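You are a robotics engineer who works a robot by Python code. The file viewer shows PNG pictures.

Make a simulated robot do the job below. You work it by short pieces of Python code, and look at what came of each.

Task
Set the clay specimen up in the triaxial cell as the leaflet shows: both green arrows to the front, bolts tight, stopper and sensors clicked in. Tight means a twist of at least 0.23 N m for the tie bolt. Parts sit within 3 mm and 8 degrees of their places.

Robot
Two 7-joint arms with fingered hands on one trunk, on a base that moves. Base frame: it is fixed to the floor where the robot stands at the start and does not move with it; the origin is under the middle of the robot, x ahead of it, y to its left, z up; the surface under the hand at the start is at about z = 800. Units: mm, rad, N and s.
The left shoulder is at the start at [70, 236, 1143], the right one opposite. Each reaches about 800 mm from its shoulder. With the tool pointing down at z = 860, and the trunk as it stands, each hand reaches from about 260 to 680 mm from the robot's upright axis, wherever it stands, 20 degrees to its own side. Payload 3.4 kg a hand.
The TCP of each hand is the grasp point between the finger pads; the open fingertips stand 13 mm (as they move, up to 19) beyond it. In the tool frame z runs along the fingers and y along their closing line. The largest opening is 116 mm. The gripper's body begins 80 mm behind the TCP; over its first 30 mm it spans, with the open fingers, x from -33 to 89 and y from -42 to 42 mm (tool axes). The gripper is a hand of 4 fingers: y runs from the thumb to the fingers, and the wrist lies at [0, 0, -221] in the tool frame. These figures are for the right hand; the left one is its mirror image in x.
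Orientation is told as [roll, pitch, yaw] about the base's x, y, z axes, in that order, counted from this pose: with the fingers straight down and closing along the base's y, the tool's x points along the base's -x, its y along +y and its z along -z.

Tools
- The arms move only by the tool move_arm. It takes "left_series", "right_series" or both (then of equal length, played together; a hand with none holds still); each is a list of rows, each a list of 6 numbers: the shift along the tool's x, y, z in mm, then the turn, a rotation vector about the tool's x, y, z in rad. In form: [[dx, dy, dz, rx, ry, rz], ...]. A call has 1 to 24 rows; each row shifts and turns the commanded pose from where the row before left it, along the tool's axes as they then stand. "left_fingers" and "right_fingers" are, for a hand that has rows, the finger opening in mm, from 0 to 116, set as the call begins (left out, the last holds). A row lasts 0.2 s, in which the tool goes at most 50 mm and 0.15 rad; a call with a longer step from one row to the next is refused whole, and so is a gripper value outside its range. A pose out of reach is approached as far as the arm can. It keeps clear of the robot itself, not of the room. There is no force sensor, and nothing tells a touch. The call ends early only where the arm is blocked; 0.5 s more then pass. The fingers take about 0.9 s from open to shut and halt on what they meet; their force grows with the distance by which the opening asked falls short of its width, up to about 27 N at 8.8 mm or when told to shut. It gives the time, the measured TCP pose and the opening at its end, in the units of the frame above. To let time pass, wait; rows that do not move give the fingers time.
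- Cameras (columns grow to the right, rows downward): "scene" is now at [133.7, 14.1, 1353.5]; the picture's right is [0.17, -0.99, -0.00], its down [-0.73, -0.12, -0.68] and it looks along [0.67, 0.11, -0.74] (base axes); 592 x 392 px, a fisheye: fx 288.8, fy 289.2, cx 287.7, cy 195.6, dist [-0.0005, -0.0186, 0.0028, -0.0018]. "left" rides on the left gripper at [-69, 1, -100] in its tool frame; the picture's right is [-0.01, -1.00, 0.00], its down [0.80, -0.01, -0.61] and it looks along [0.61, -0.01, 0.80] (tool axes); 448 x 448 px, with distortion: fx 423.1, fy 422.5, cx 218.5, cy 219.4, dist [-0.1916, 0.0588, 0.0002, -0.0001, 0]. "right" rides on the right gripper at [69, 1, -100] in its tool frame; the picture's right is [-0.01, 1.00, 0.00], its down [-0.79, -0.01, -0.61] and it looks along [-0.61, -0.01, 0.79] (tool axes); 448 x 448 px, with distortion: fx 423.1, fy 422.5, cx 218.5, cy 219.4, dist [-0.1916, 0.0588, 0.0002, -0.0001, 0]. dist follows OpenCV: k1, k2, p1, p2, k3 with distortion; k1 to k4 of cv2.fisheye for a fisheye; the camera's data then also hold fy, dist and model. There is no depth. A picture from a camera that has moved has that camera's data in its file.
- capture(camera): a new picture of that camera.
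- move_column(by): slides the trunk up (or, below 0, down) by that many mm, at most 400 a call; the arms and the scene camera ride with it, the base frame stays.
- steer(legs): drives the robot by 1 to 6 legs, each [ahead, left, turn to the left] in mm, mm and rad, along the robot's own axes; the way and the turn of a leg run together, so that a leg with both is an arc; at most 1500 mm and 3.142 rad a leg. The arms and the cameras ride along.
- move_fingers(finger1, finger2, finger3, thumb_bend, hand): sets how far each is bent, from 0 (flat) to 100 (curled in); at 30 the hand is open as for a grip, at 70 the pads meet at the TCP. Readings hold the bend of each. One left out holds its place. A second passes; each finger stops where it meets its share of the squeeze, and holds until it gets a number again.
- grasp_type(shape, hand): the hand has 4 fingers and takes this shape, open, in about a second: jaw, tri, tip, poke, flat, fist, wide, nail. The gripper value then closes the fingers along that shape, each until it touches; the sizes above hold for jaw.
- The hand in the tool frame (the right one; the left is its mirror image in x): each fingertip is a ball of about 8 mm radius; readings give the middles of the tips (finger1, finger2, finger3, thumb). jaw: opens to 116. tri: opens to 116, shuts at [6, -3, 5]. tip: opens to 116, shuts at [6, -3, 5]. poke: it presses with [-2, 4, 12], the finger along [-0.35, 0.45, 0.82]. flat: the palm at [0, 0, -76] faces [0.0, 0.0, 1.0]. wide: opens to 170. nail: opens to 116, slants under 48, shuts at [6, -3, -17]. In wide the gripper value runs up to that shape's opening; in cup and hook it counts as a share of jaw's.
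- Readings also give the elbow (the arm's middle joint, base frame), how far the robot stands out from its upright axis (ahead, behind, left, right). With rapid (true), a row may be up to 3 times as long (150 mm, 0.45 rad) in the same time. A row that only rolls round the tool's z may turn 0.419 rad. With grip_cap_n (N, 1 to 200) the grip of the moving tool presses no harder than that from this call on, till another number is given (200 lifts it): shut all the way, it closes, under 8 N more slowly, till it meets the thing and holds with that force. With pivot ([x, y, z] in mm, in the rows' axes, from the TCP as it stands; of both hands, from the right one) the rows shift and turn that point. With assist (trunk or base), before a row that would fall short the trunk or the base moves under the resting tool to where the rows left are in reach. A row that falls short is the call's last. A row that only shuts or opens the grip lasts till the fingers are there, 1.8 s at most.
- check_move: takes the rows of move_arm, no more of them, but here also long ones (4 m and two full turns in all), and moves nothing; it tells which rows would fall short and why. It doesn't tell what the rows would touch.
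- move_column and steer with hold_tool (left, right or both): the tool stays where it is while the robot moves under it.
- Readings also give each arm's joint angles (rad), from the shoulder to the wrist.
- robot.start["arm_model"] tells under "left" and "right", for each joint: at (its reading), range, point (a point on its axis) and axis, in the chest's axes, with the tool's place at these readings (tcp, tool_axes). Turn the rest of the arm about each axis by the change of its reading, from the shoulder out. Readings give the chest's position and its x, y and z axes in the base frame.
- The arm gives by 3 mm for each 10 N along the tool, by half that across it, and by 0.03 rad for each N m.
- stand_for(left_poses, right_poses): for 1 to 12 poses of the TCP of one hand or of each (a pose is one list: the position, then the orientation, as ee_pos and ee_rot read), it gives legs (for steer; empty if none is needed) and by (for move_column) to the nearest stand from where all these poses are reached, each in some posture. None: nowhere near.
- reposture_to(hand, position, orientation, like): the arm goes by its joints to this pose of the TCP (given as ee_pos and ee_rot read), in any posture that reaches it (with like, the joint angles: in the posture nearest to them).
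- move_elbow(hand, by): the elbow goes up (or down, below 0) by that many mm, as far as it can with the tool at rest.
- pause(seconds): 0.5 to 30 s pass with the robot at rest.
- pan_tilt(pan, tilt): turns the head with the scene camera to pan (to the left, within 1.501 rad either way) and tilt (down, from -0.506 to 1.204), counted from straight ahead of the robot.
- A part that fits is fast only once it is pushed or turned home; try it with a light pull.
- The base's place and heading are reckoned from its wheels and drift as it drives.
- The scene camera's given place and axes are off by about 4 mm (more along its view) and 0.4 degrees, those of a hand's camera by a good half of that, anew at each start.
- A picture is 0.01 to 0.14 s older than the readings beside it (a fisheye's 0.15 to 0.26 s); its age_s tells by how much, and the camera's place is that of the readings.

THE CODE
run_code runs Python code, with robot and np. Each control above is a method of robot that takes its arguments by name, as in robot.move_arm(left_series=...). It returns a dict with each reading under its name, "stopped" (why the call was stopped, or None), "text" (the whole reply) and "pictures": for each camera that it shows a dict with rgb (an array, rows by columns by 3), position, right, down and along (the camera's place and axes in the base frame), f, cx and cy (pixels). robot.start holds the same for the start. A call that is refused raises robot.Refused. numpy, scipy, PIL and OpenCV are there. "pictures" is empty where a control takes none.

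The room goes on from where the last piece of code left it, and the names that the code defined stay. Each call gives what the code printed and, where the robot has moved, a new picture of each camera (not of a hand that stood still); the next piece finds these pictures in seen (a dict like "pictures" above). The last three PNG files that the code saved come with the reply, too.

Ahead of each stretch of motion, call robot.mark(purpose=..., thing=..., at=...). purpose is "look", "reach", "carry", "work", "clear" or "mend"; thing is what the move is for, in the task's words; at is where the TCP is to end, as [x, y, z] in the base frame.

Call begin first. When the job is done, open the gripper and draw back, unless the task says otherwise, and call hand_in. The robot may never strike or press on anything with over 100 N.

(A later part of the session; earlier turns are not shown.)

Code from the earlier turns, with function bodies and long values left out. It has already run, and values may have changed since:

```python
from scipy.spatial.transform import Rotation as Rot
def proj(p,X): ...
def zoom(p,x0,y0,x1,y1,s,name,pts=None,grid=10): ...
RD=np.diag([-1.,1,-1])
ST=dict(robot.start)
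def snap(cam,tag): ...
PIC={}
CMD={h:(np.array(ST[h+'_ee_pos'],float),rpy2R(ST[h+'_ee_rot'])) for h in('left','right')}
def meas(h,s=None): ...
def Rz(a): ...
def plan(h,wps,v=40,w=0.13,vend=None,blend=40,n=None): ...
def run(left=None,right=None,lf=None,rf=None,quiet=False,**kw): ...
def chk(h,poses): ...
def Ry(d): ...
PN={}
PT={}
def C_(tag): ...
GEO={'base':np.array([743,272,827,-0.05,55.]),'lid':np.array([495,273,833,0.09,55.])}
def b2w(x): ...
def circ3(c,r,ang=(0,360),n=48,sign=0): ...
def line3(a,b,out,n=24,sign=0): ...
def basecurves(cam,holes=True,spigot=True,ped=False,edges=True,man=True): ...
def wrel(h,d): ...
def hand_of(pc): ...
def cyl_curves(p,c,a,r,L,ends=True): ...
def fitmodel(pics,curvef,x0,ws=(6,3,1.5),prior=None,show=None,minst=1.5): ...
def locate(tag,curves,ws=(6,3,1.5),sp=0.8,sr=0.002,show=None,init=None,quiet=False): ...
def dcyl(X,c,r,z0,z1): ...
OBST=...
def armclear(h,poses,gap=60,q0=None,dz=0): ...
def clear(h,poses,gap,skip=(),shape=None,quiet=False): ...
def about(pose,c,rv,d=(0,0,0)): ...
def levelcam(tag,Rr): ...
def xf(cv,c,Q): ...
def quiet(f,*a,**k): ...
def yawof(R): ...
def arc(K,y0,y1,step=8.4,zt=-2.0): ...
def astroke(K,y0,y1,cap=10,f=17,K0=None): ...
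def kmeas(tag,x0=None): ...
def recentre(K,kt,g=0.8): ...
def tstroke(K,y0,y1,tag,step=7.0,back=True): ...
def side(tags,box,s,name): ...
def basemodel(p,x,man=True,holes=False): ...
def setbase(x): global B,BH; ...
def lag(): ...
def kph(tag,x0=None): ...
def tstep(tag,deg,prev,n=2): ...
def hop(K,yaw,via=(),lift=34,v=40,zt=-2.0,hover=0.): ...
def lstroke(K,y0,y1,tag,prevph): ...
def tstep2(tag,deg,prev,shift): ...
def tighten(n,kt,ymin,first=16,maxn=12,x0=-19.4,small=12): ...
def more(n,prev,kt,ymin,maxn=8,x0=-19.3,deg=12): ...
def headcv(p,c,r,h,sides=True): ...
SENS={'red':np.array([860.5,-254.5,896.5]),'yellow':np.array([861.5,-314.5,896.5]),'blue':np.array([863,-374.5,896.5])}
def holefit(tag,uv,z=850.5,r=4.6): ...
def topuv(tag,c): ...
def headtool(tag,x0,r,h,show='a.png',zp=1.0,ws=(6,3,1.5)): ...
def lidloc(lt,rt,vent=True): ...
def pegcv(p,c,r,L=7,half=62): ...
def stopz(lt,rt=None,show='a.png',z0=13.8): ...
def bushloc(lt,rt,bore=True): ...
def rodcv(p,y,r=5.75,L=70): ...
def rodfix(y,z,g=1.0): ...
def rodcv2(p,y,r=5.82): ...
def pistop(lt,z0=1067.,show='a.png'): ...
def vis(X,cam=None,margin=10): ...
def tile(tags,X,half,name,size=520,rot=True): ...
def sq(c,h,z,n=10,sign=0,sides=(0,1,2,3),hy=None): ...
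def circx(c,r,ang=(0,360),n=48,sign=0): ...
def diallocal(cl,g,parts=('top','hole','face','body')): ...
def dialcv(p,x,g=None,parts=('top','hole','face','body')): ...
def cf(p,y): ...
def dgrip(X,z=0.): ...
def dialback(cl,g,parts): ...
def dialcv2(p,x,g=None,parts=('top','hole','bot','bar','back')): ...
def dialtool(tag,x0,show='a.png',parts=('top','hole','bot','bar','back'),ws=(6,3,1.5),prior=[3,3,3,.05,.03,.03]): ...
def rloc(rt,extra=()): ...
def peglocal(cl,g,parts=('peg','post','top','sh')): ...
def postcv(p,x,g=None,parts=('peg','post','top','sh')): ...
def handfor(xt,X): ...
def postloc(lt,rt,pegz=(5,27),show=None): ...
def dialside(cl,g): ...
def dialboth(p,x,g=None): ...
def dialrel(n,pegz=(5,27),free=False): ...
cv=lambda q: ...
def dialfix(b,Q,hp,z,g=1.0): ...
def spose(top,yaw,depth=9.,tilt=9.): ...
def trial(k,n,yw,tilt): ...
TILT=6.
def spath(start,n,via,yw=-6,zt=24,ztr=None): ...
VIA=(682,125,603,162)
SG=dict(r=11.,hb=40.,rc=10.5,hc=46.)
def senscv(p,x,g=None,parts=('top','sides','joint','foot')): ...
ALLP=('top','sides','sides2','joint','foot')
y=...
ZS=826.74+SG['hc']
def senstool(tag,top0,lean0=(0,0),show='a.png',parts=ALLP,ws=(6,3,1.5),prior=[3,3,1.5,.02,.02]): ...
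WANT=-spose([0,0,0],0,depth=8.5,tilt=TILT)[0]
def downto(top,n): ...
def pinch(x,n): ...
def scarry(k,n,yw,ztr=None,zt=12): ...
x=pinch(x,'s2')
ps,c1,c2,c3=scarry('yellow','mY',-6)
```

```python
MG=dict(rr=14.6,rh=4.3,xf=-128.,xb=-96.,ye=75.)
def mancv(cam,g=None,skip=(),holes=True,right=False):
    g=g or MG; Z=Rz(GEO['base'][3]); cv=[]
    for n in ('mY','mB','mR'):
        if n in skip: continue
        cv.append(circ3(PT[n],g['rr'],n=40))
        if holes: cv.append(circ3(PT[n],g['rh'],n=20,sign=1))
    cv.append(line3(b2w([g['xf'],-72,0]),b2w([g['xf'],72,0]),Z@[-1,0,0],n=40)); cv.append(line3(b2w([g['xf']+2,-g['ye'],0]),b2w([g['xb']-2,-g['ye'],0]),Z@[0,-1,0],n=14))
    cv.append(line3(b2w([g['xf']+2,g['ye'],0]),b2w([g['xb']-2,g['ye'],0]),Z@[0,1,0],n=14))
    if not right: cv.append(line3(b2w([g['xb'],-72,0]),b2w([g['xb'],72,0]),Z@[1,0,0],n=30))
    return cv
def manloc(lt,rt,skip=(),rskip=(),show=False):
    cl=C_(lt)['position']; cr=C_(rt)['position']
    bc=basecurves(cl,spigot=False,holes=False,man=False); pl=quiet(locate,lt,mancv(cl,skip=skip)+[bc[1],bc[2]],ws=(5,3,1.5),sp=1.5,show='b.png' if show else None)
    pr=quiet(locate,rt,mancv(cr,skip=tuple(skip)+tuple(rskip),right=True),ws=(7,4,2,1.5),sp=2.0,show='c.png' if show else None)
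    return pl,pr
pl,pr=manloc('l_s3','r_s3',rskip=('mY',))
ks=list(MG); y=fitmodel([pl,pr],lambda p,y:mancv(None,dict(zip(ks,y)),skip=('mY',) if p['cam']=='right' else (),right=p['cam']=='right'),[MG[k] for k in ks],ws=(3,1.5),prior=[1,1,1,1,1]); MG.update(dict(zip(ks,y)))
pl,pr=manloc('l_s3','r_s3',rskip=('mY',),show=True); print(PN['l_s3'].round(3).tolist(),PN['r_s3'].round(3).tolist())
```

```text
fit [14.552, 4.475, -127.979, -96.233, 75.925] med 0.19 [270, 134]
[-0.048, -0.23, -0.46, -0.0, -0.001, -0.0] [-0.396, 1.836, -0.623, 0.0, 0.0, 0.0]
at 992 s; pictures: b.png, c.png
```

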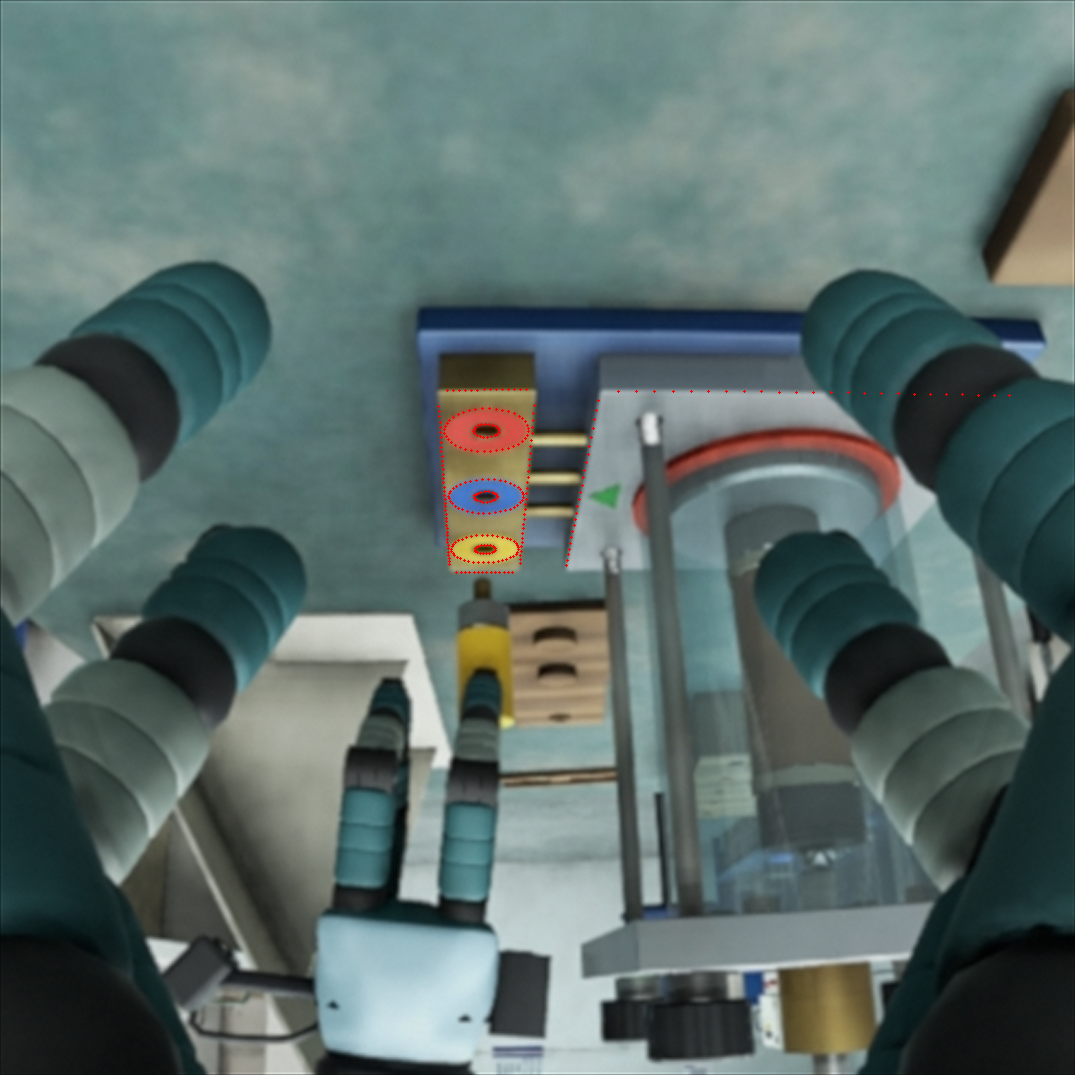

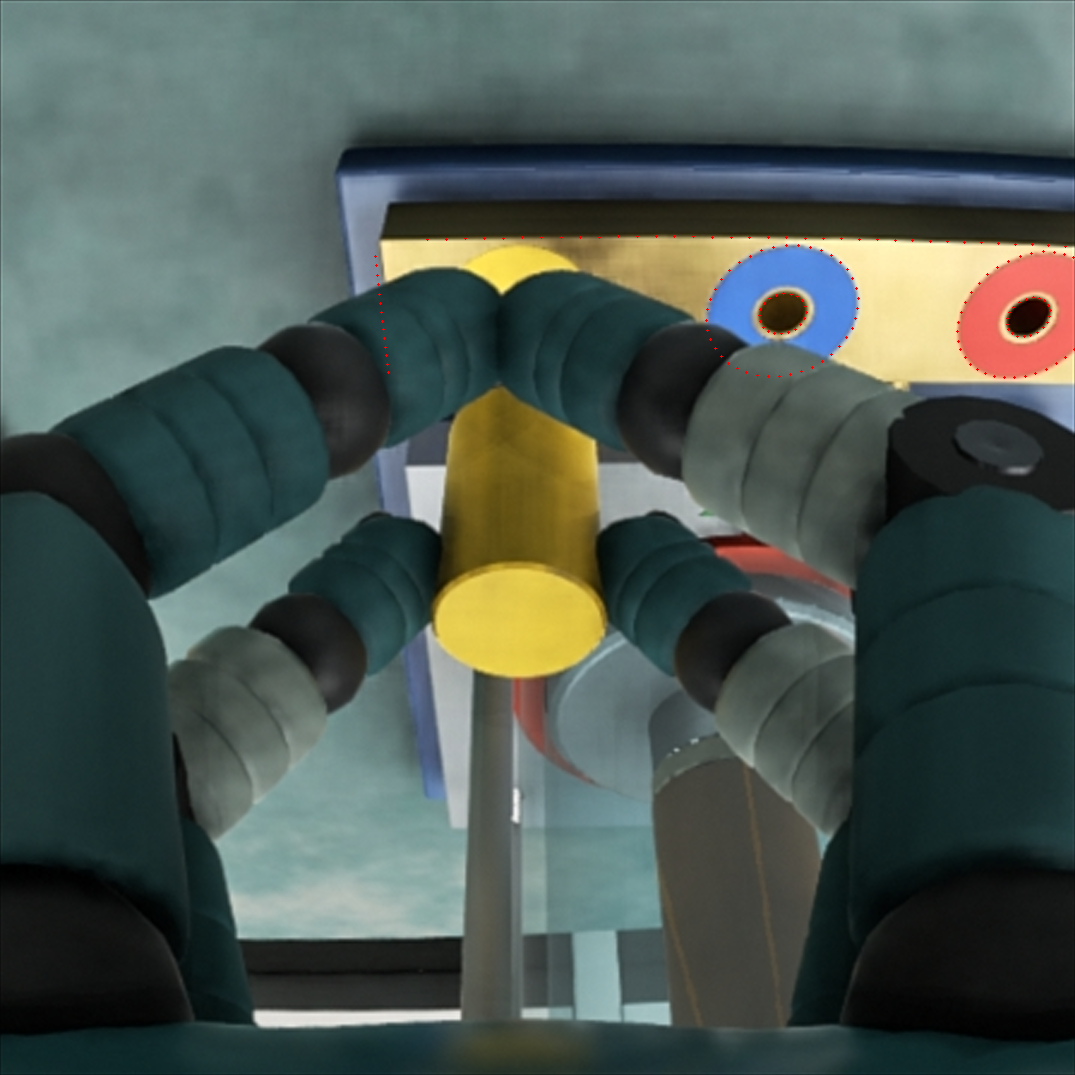

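```python
print([k for k in PIC][-12:])
side(['l_s3','r_s3'],(0,0,448,448),2,'a.png')
```

```text
['r_q5', 'l_q6', 'r_q6', 'l_q7', 'r_q7', 'l_s0', 'r_s0', 's_s0', 'r_s1', 'r_s2', 'r_s3', 'l_s3']
at 992 s; pictures: a.png
```

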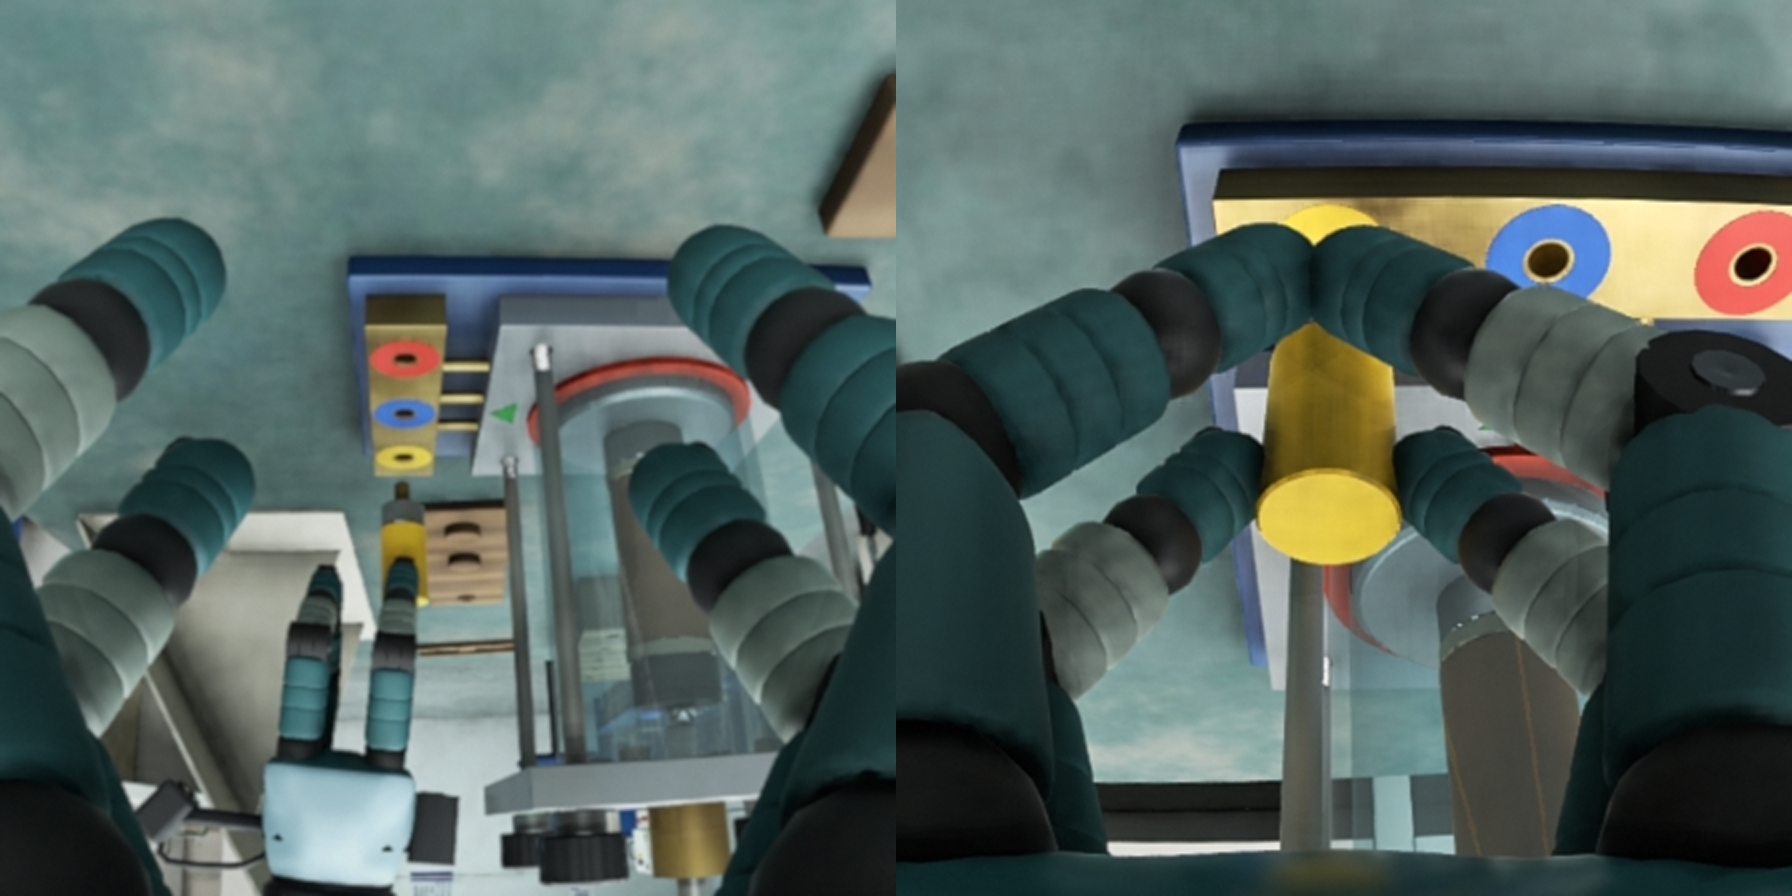

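```python
pl,pr=manloc('l_s3','r_s3',rskip=('mY',))
def scv(p,x,peg=True):
    if p['cam']=='right': return senscv(p,x,parts=('top','sides','sides2'))
    cv=senscv(p,x,parts=('sides','joint','foot'))
    if peg:
        Q=Rot.from_rotvec([-x[4],x[3],0]).as_matrix(); cl=Q.T@(p['position']-x[:3])
        cv+=xf(cyl_curves({'position':cl},[0,0,-SG['hc']-8.5],[0,0,1],3.5,5,ends=False),x[:3],Q)
    return cv
def sfit(pl,pr,x0,ring,show='a.png',**k):
    x=fitmodel([pl,pr],lambda p,y:scv(p,y,**k),x0,ws=(5,3,1.5),prior=[3,3,3,.03,.03],show=show)
    Q=Rot.from_rotvec([-x[4],x[3],0]).as_matrix(); tip=x[:3]+Q@[0,0,-SG['hc']-13.5]; foot=x[:3]+Q@[0,0,-SG['hc']]
    print('lean deg',np.degrees(x[3:]).round(2).tolist(),'tip-ring',(tip-PT[ring]).round(2).tolist(),'foot-ring',(foot-PT[ring]).round(2).tolist()); return x,tip
hp,hR=hand_of(pr); print(hp, meas('right')[0])
x0=np.r_[hp+Rz(np.radians(-6))@WANT,0,0]; print(x0)
x,tip=sfit(pl,pr,x0,'mY')
zoom(PIC['l_s3'],170,205,240,310,9,'b.png',grid=0)
```

```text
[610.  242.5 897.9] [610.  243.1 898.7]
[629.5 240.2 903.9   0.    0. ]
fit [630.715, 239.743, 904.034, 0.03, -0.015] med 0.19 [128, 87]
lean deg [1.72, -0.84] tip-ring [-1.61, 0.75, 14.42] foot-ring [-1.2, 0.55, 27.91]
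at 992 s; pictures: a.png, b.png
```

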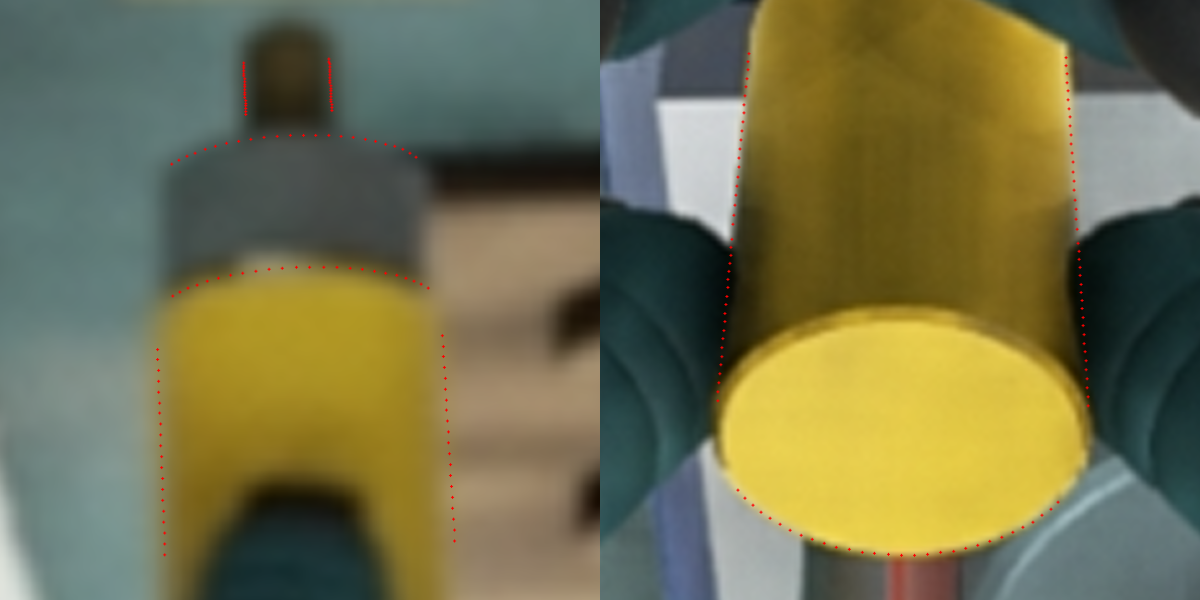

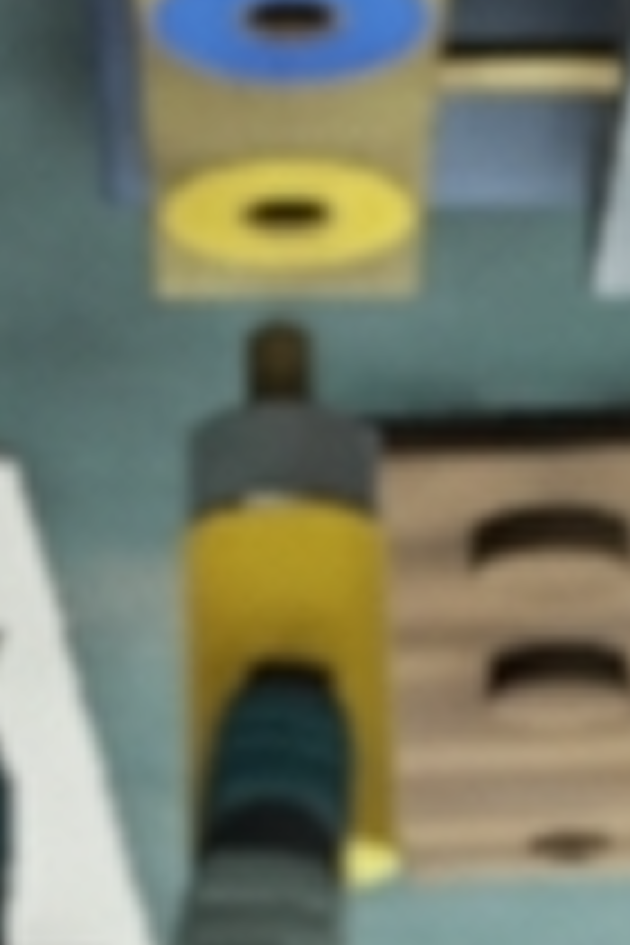

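```python
def sgoal(x,tip,ring,h,ly=0.7):
    rv=np.array([x[4]*ly,-x[3],0]); d=PT[ring]+[0,0,h]-tip
    return about(CMD['right'],tip,rv,d)
t=sgoal(x,tip,'mY',3.5); p0=CMD['right']
print(t[0],t[0]-p0[0])
def lerp(a,b,s,sz=None):
    rv=Rot.from_matrix(b[1]@a[1].T).as_rotvec(); d=b[0]-a[0]
    return (a[0]+d*np.array([s,s,s if sz is None else sz]),Rot.from_rotvec(rv*s).as_matrix()@a[1])
ps=[lerp(p0,t,0.5,0.3),lerp(p0,t,1,0.7),t]
chk('right',ps); print(clear('right',ps,16,skip=('s_yellow',)))
robot.mark(purpose='carry',thing='yellow sensor',at=[float(v) for v in t[0]])
run(right=ps)
snap('left','l_s4'); snap('right','r_s4')
pl,pr=manloc('l_s4','r_s4',skip=(),rskip=('mY',))
x,tip=sfit(pl,pr,np.r_[PT['mY']+[0,0,3.5+13.5+SG['hc']],0,0],'mY')
zoom(PIC['l_s4'],170,205,240,310,9,'b.png',grid=0)
```

```text
[610.8 242.1 886.5] [ -0.1  -0.2 -11.5]
check: every row is in reach
right fingertips at the last pose, as now bent (base frame): [[592.0, 247.0, 884.0], [631.0, 255.0, 885.0], [628.0, 222.0, 885.0], [592.0, 235.0, 883.0]]
clearance {'kFR': (21, 0), 'man': (48, 2), 'lid': (17, 0)}
{'post': (149, 0), 'bush': (87, 0), 'tube': (51, 0), 'table': (70, 2), 'rack': (344, 2), 'kFL': (74, 0), 'kBR': (133, 0), 'kFR': (21, 0), 'kBL': (165, 0), 'rack2': (425, 2), 's_red': (491, 2), 's_blue': (601, 2), 'stopper': (62, 0), 'piston': (92, 0), 'block': (152, 0), 'plate': (60, 2), 'blue': (61, 2), 'man': (48, 2), 'lid': (17, 0), 'dialb': (96, 0)}
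right t 993.0 pos [609.6 241.7 887. ] rpy [-0.011, -0.135, -0.101] off [-1.2 -0.4  0.5] [-0.004, 0.001, 0.002] gap 16.4 
   q [1.03, 0.087, -1.838, 1.908, 0.838, -1.553, 0.452] elbow [659.8, -44.9, 1145.8] chest [360.9, 190.6, 1296.4] 
   tips [[18.4, 4.2, -0.3], [-18.5, 15.7, 3.9], [-19.4, -17.6, 4.2], [18.1, -7.7, 1.5]] [73.0, 65.0, 64.0, 66.0] 
fit [630.21, 239.315, 892.764, -0.008, 0.001] med 0.11 [124, 83]
lean deg [-0.46, 0.07] tip-ring [0.28, -0.67, 3.12] foot-ring [0.17, -0.66, 16.62]
at 993 s; pictures: scene, right, a.png, b.png
```

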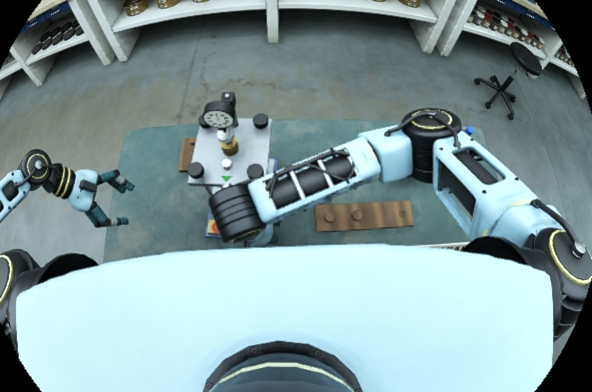

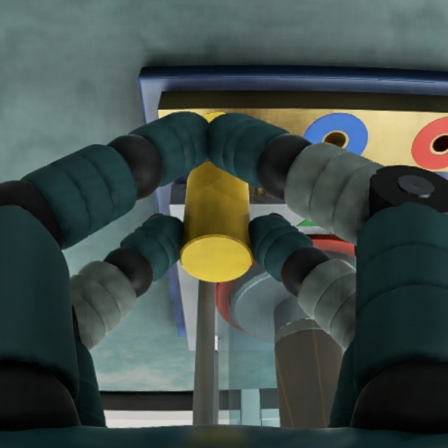

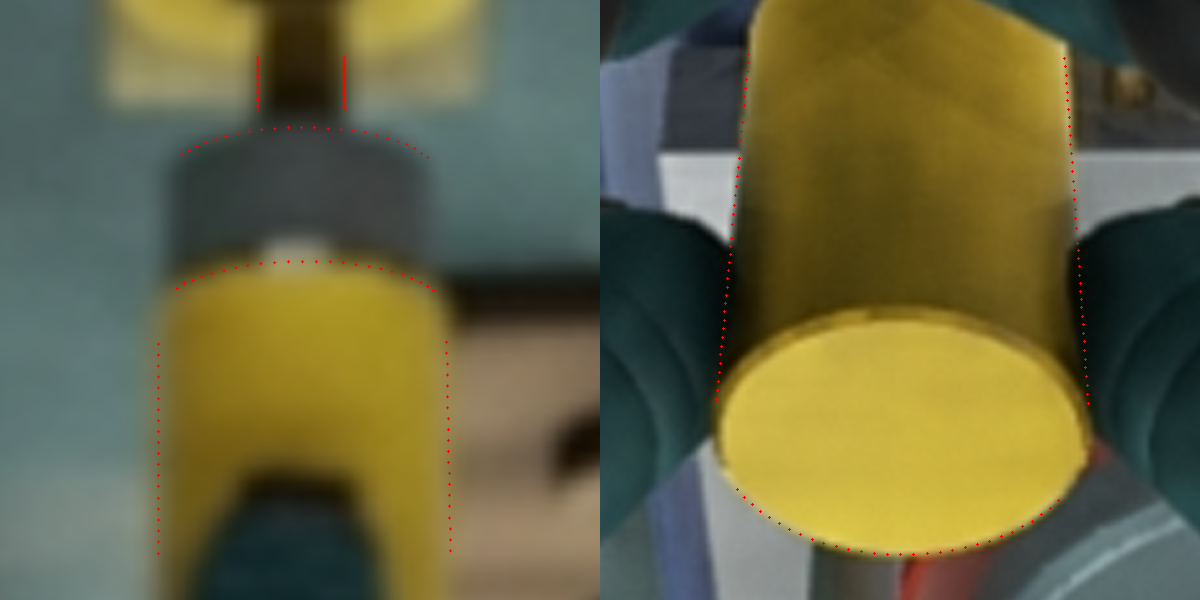

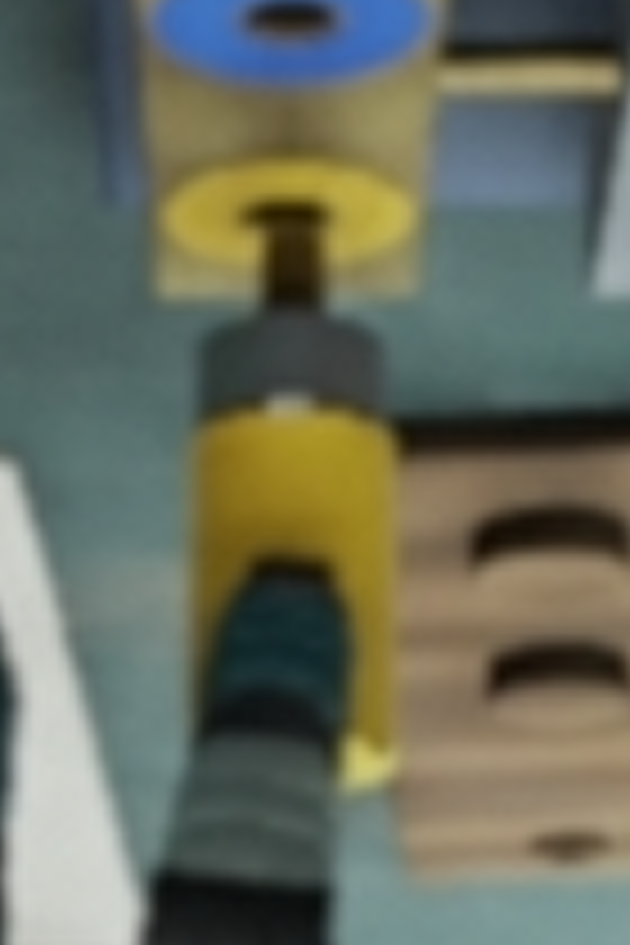

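```python
d=np.array([-0.45,0.6,0])
ps=[wrel('right',d+[0,0,-z]) for z in (1,3.5,6.5,9.5,12.5)]
robot.mark(purpose='carry',thing='yellow sensor',at=[float(v) for v in ps[-1][0]])
run(right=ps)
snap('left','l_s5'); snap('right','r_s5')
pl,pr=manloc('l_s5','r_s5',skip=('mY',))
x,tip=sfit(pl,pr,np.r_[PT['mY']+[0,0,4+SG['hc']],0,0],'mY',peg=False)
zoom(PIC['l_s5'],170,205,240,310,9,'b.png',grid=0)
```

```text
right t 994.4 pos [609.6 242.2 875.2] rpy [-0.011, -0.136, -0.101] off [-0.8 -0.5  1.2] [-0.004, 0.0, 0.002] gap 16.4 
   q [1.012, 0.084, -1.855, 1.876, 0.817, -1.527, 0.445] elbow [655.5, -46.4, 1143.0] chest [361.0, 190.6, 1296.4] 
   tips [[18.4, 4.2, -0.3], [-18.5, 15.7, 3.9], [-19.4, -17.6, 4.2], [18.1, -7.7, 1.5]] [73.0, 65.0, 64.0, 66.0] 
fit [632.356, 239.074, 880.273, 0.068, -0.018] med 0.34 [79, 89]
lean deg [3.9, -1.01] tip-ring [-2.35, 0.26, -9.22] foot-ring [-1.44, 0.03, 4.25]
at 995 s; pictures: scene, right, a.png, b.png
```

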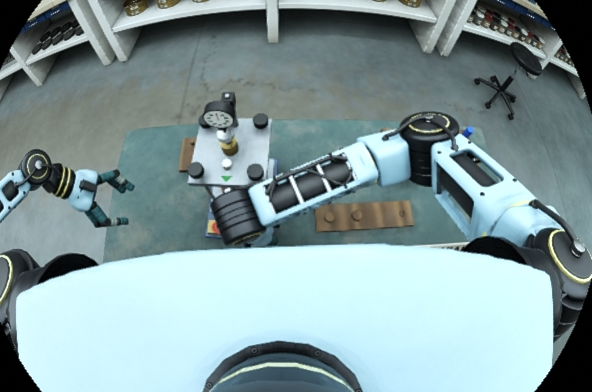

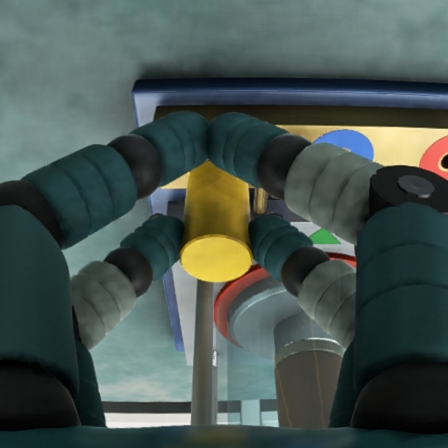

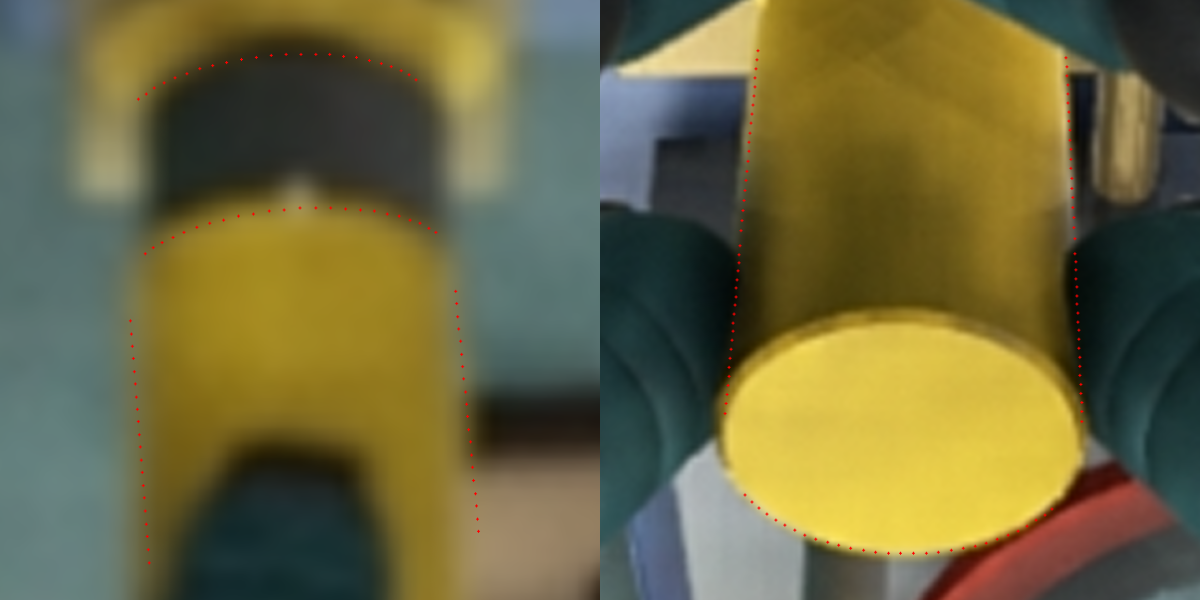

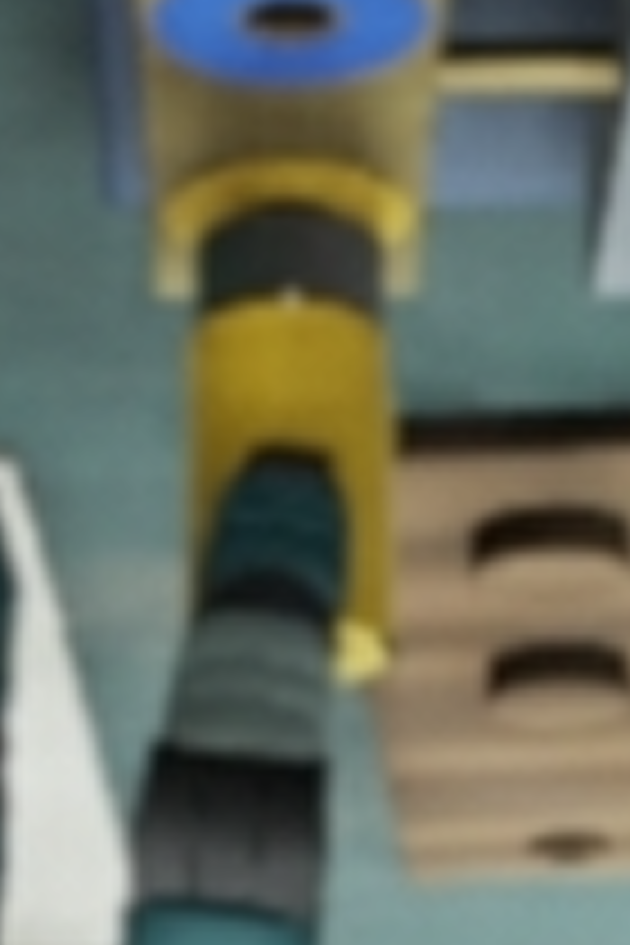

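```python
ps=[wrel('right',[0,0,-z]) for z in (2,4,6,8,10,11.5,11.5)]
robot.mark(purpose='work',thing='yellow sensor',at=[float(v) for v in CMD['right'][0]+[0,0,-4]])
run(right=[CMD['right']],rf=0,grip_cap_n=200)
run(right=ps)
snap('left','l_s6'); snap('right','r_s6')
side(['l_s5','l_s6'],(170,205,240,310),9,'b.png')
side(['r_s5','r_s6'],(130,80,330,300),4,'a.png')
```

```text
right t 999.7 pos [609.6 242.1 875. ] rpy [-0.011, -0.135, -0.101] off [-0.8 -0.6  1. ] [-0.004, 0.001, 0.002] gap 16.4 
   q [1.012, 0.084, -1.857, 1.876, 0.817, -1.527, 0.445] elbow [655.5, -46.4, 1143.0] chest [360.9, 190.5, 1296.4] 
   tips [[19.1, 2.9, -1.0], [-18.5, 15.7, 3.9], [-18.8, -16.0, 4.2], [17.5, -7.5, 1.2]] [74.0, 65.0, 65.0, 67.0] 
right t 1001.7 pos [611.1 242.1 869.9] rpy [-0.009, -0.148, -0.102] off [ 0.7 -0.6  7.4] [-0.003, -0.012, 0.002] gap 17.1 
   q [1.004, 0.08, -1.868, 1.866, 0.796, -1.518, 0.449] elbow [653.9, -45.4, 1141.5] chest [359.4, 189.8, 1297.3] 
   tips [[19.1, 2.9, -1.0], [-18.5, 16.0, 2.7], [-19.1, -15.9, 2.5], [17.5, -7.5, 1.2]] [74.0, 65.0, 65.0, 67.0]
at 1003 s; pictures: scene, right, b.png, a.png
```

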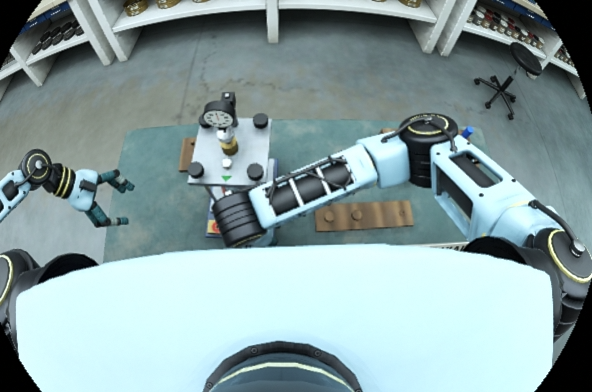

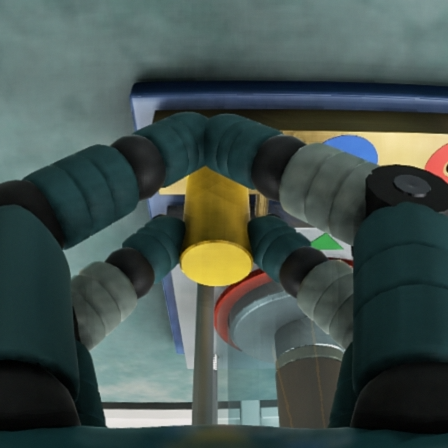

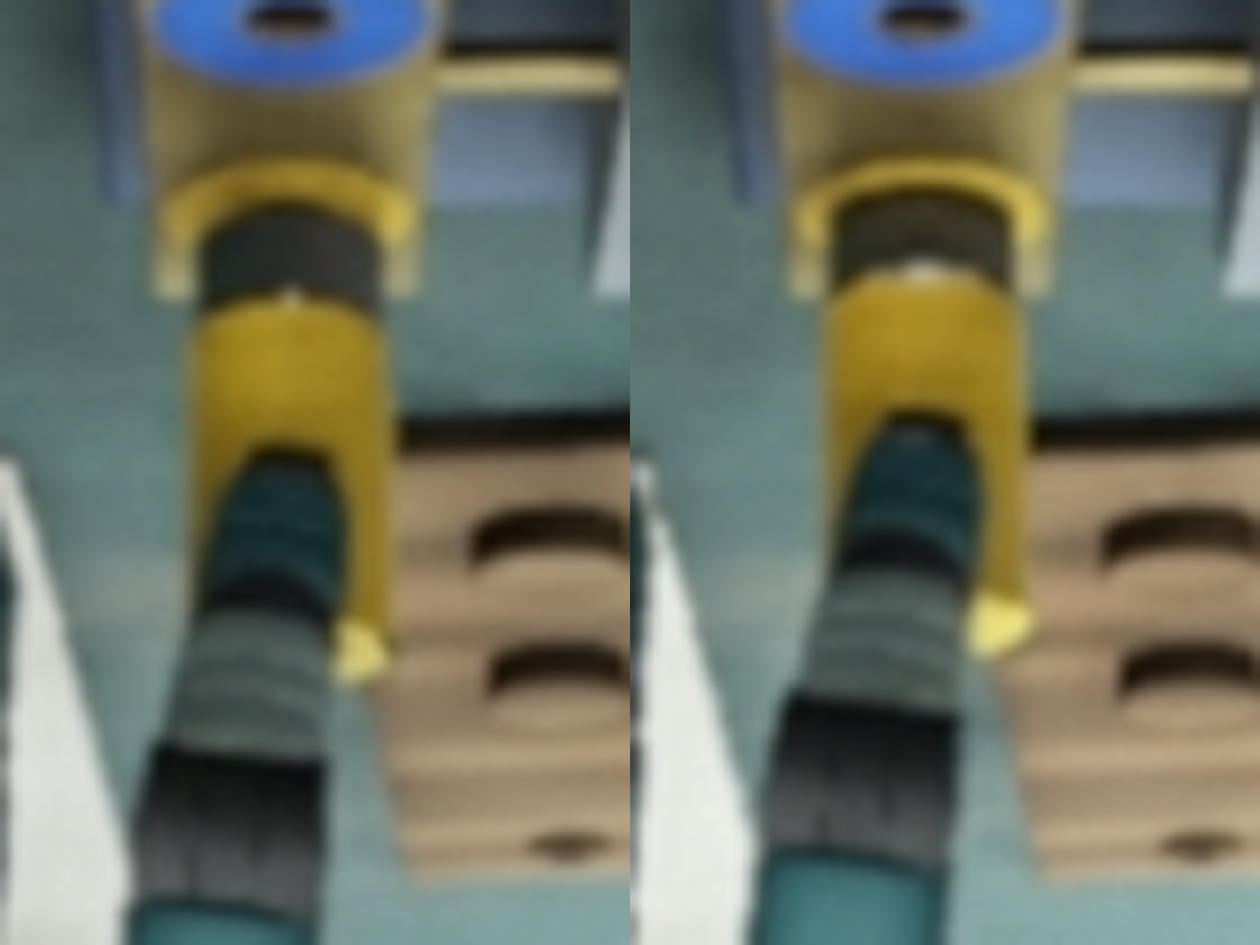

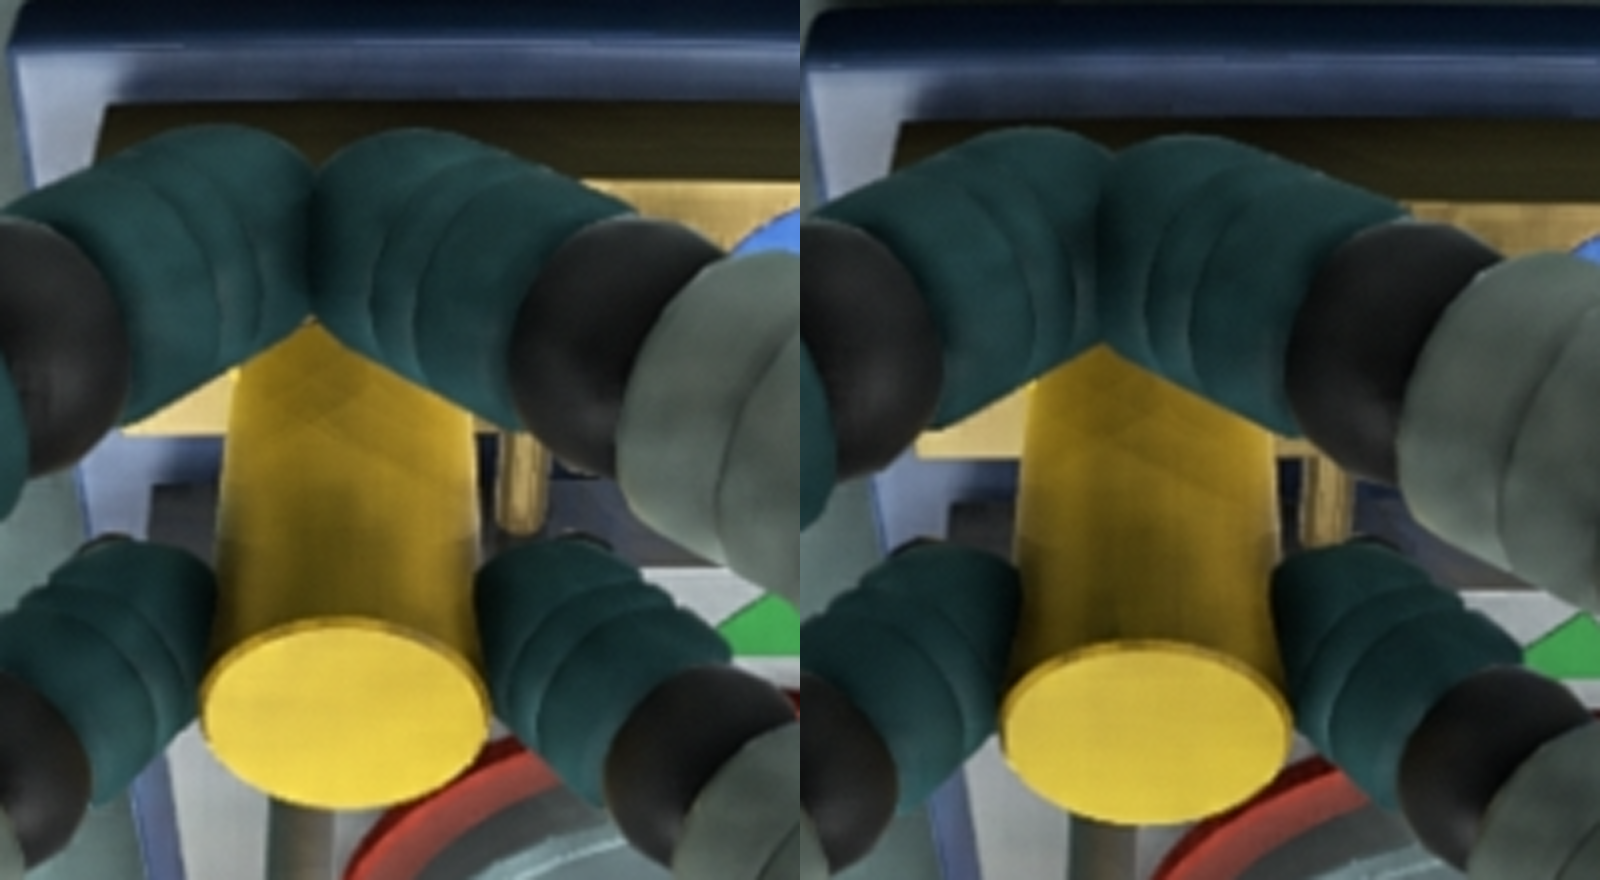

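```python
def sz(tag,ring,skip,show='a.png',z0=1.0):
    cl=C_(tag)['position']; bc=basecurves(cl,spigot=False,holes=False,man=False)
    pl=quiet(locate,tag,mancv(cl,skip=skip)+[bc[1],bc[2]],ws=(5,3,1.5),sp=1.5)
    out=[]
    for part in ('foot','joint'):
        x=quiet(fitmodel,[pl],lambda p,y:senscv(p,np.r_[PT[ring][:2],y[0],0,0],parts=(part,)),[PT[ring][2]+SG['hc']+z0],ws=(3,2,1.5))
        out.append(x[0]-SG['hc']-PT[ring][2])
    print(tag,'collar above ring by foot/joint',np.round(out,2))
    if show:
        A=np.vstack([proj(pl,c[0]) for c in senscv(pl,np.r_[PT[ring][:2],PT[ring][2]+SG['hc'],0,0],parts=('foot','joint'))]+[proj(pl,circ3(PT[ring],MG['rr'],n=40)[0])])
        u=(A.max(0)+A.min(0))/2; zoom(pl,u[0]-24,u[1]-20,u[0]+24,u[1]+20,20,show,pts=A,grid=0)
    return out
sz('l_s5','mY',('mY',),show=None,z0=3.5); sz('l_s6','mY',('mY',))
```

```text
l_s5 collar above ring by foot/joint [3.5 3.9]
l_s6 collar above ring by foot/joint [ 1.  -0.2]
at 1003 s; pictures: a.png
```

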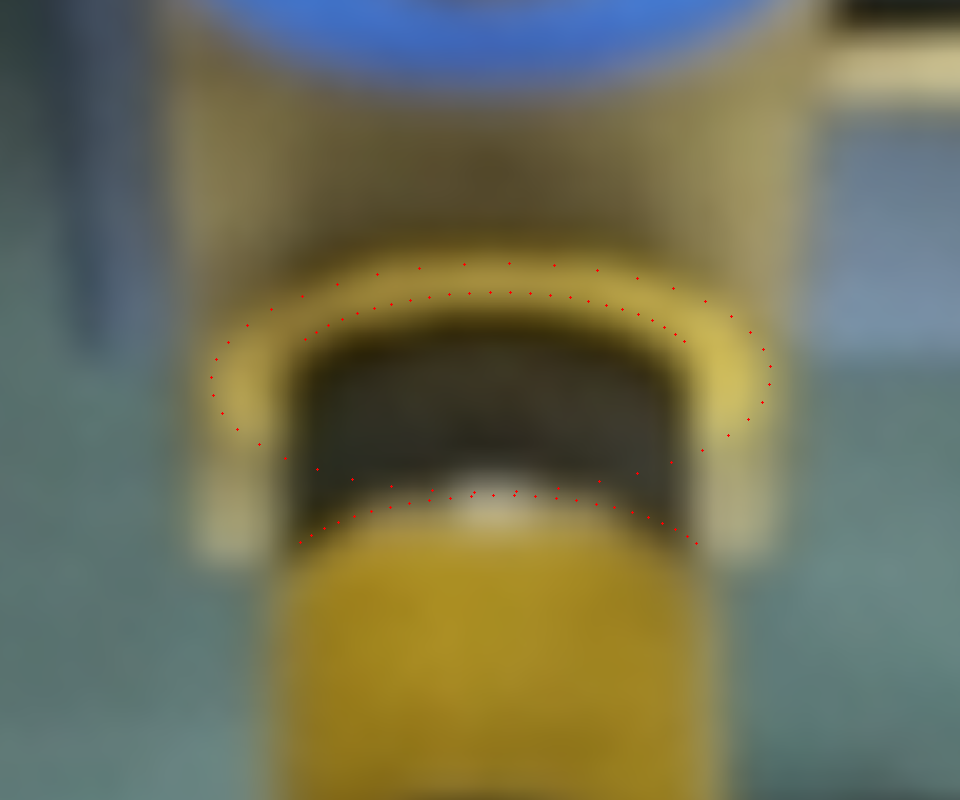

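```python
robot.mark(purpose='work',thing='yellow sensor',at=[float(v) for v in CMD['right'][0]+[0,0,14]])
run(right=[wrel('right',[0,0,z]) for z in (3,6,7.5)],quiet=True)
run(right=[CMD['right']],rf=13,grip_cap_n=5)
snap('left','l_s7'); snap('right','r_s7')
run(right=[wrel('right',[0,0,z]) for z in (2,4,6.5)])
snap('left','l_s8'); snap('right','r_s8')
sz('l_s7','mY',('mY',),show=None); sz('l_s8','mY',('mY',),show=None)
side(['l_s6','l_s7','l_s8'],(175,205,235,310),9,'b.png')
side(['r_s7','r_s8'],(130,80,330,300),4,'a.png')
```

```text
right t 1006.2 pos [609.7 241.8 869.9] rpy [-0.012, -0.137, -0.102] off [-0.7 -0.9 -0.1] [-0.005, -0.001, 0.001] gap 18.1 
   q [1.005, 0.084, -1.861, 1.869, 0.808, -1.522, 0.445] elbow [653.8, -46.3, 1141.7] chest [360.6, 190.7, 1297.7] 
   tips [[19.5, 10.2, 2.3], [-19.4, 17.5, 3.6], [-18.7, -16.8, 4.2], [17.6, -13.2, 2.0]] [70.0, 64.0, 64.0, 65.0] 
right t 1007.2 pos [609.9 241.9 875.5] rpy [-0.011, -0.134, -0.103] off [-0.5 -0.8 -1. ] [-0.004, 0.002, 0.0] gap 18.0 
   q [1.023, 0.084, -1.864, 1.88, 0.827, -1.518, 0.452] elbow [657.1, -44.5, 1148.1] chest [360.3, 189.9, 1297.0] 
   tips [[19.5, 10.2, 2.3], [-19.2, 18.2, 3.8], [-18.7, -16.8, 4.2], [17.6, -13.2, 2.0]] [70.0, 63.0, 64.0, 65.0] 
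l_s7 collar above ring by foot/joint [1.  0.6]
l_s8 collar above ring by foot/joint [1.  0.6]
at 1007 s; pictures: scene, right, b.png, a.png
```

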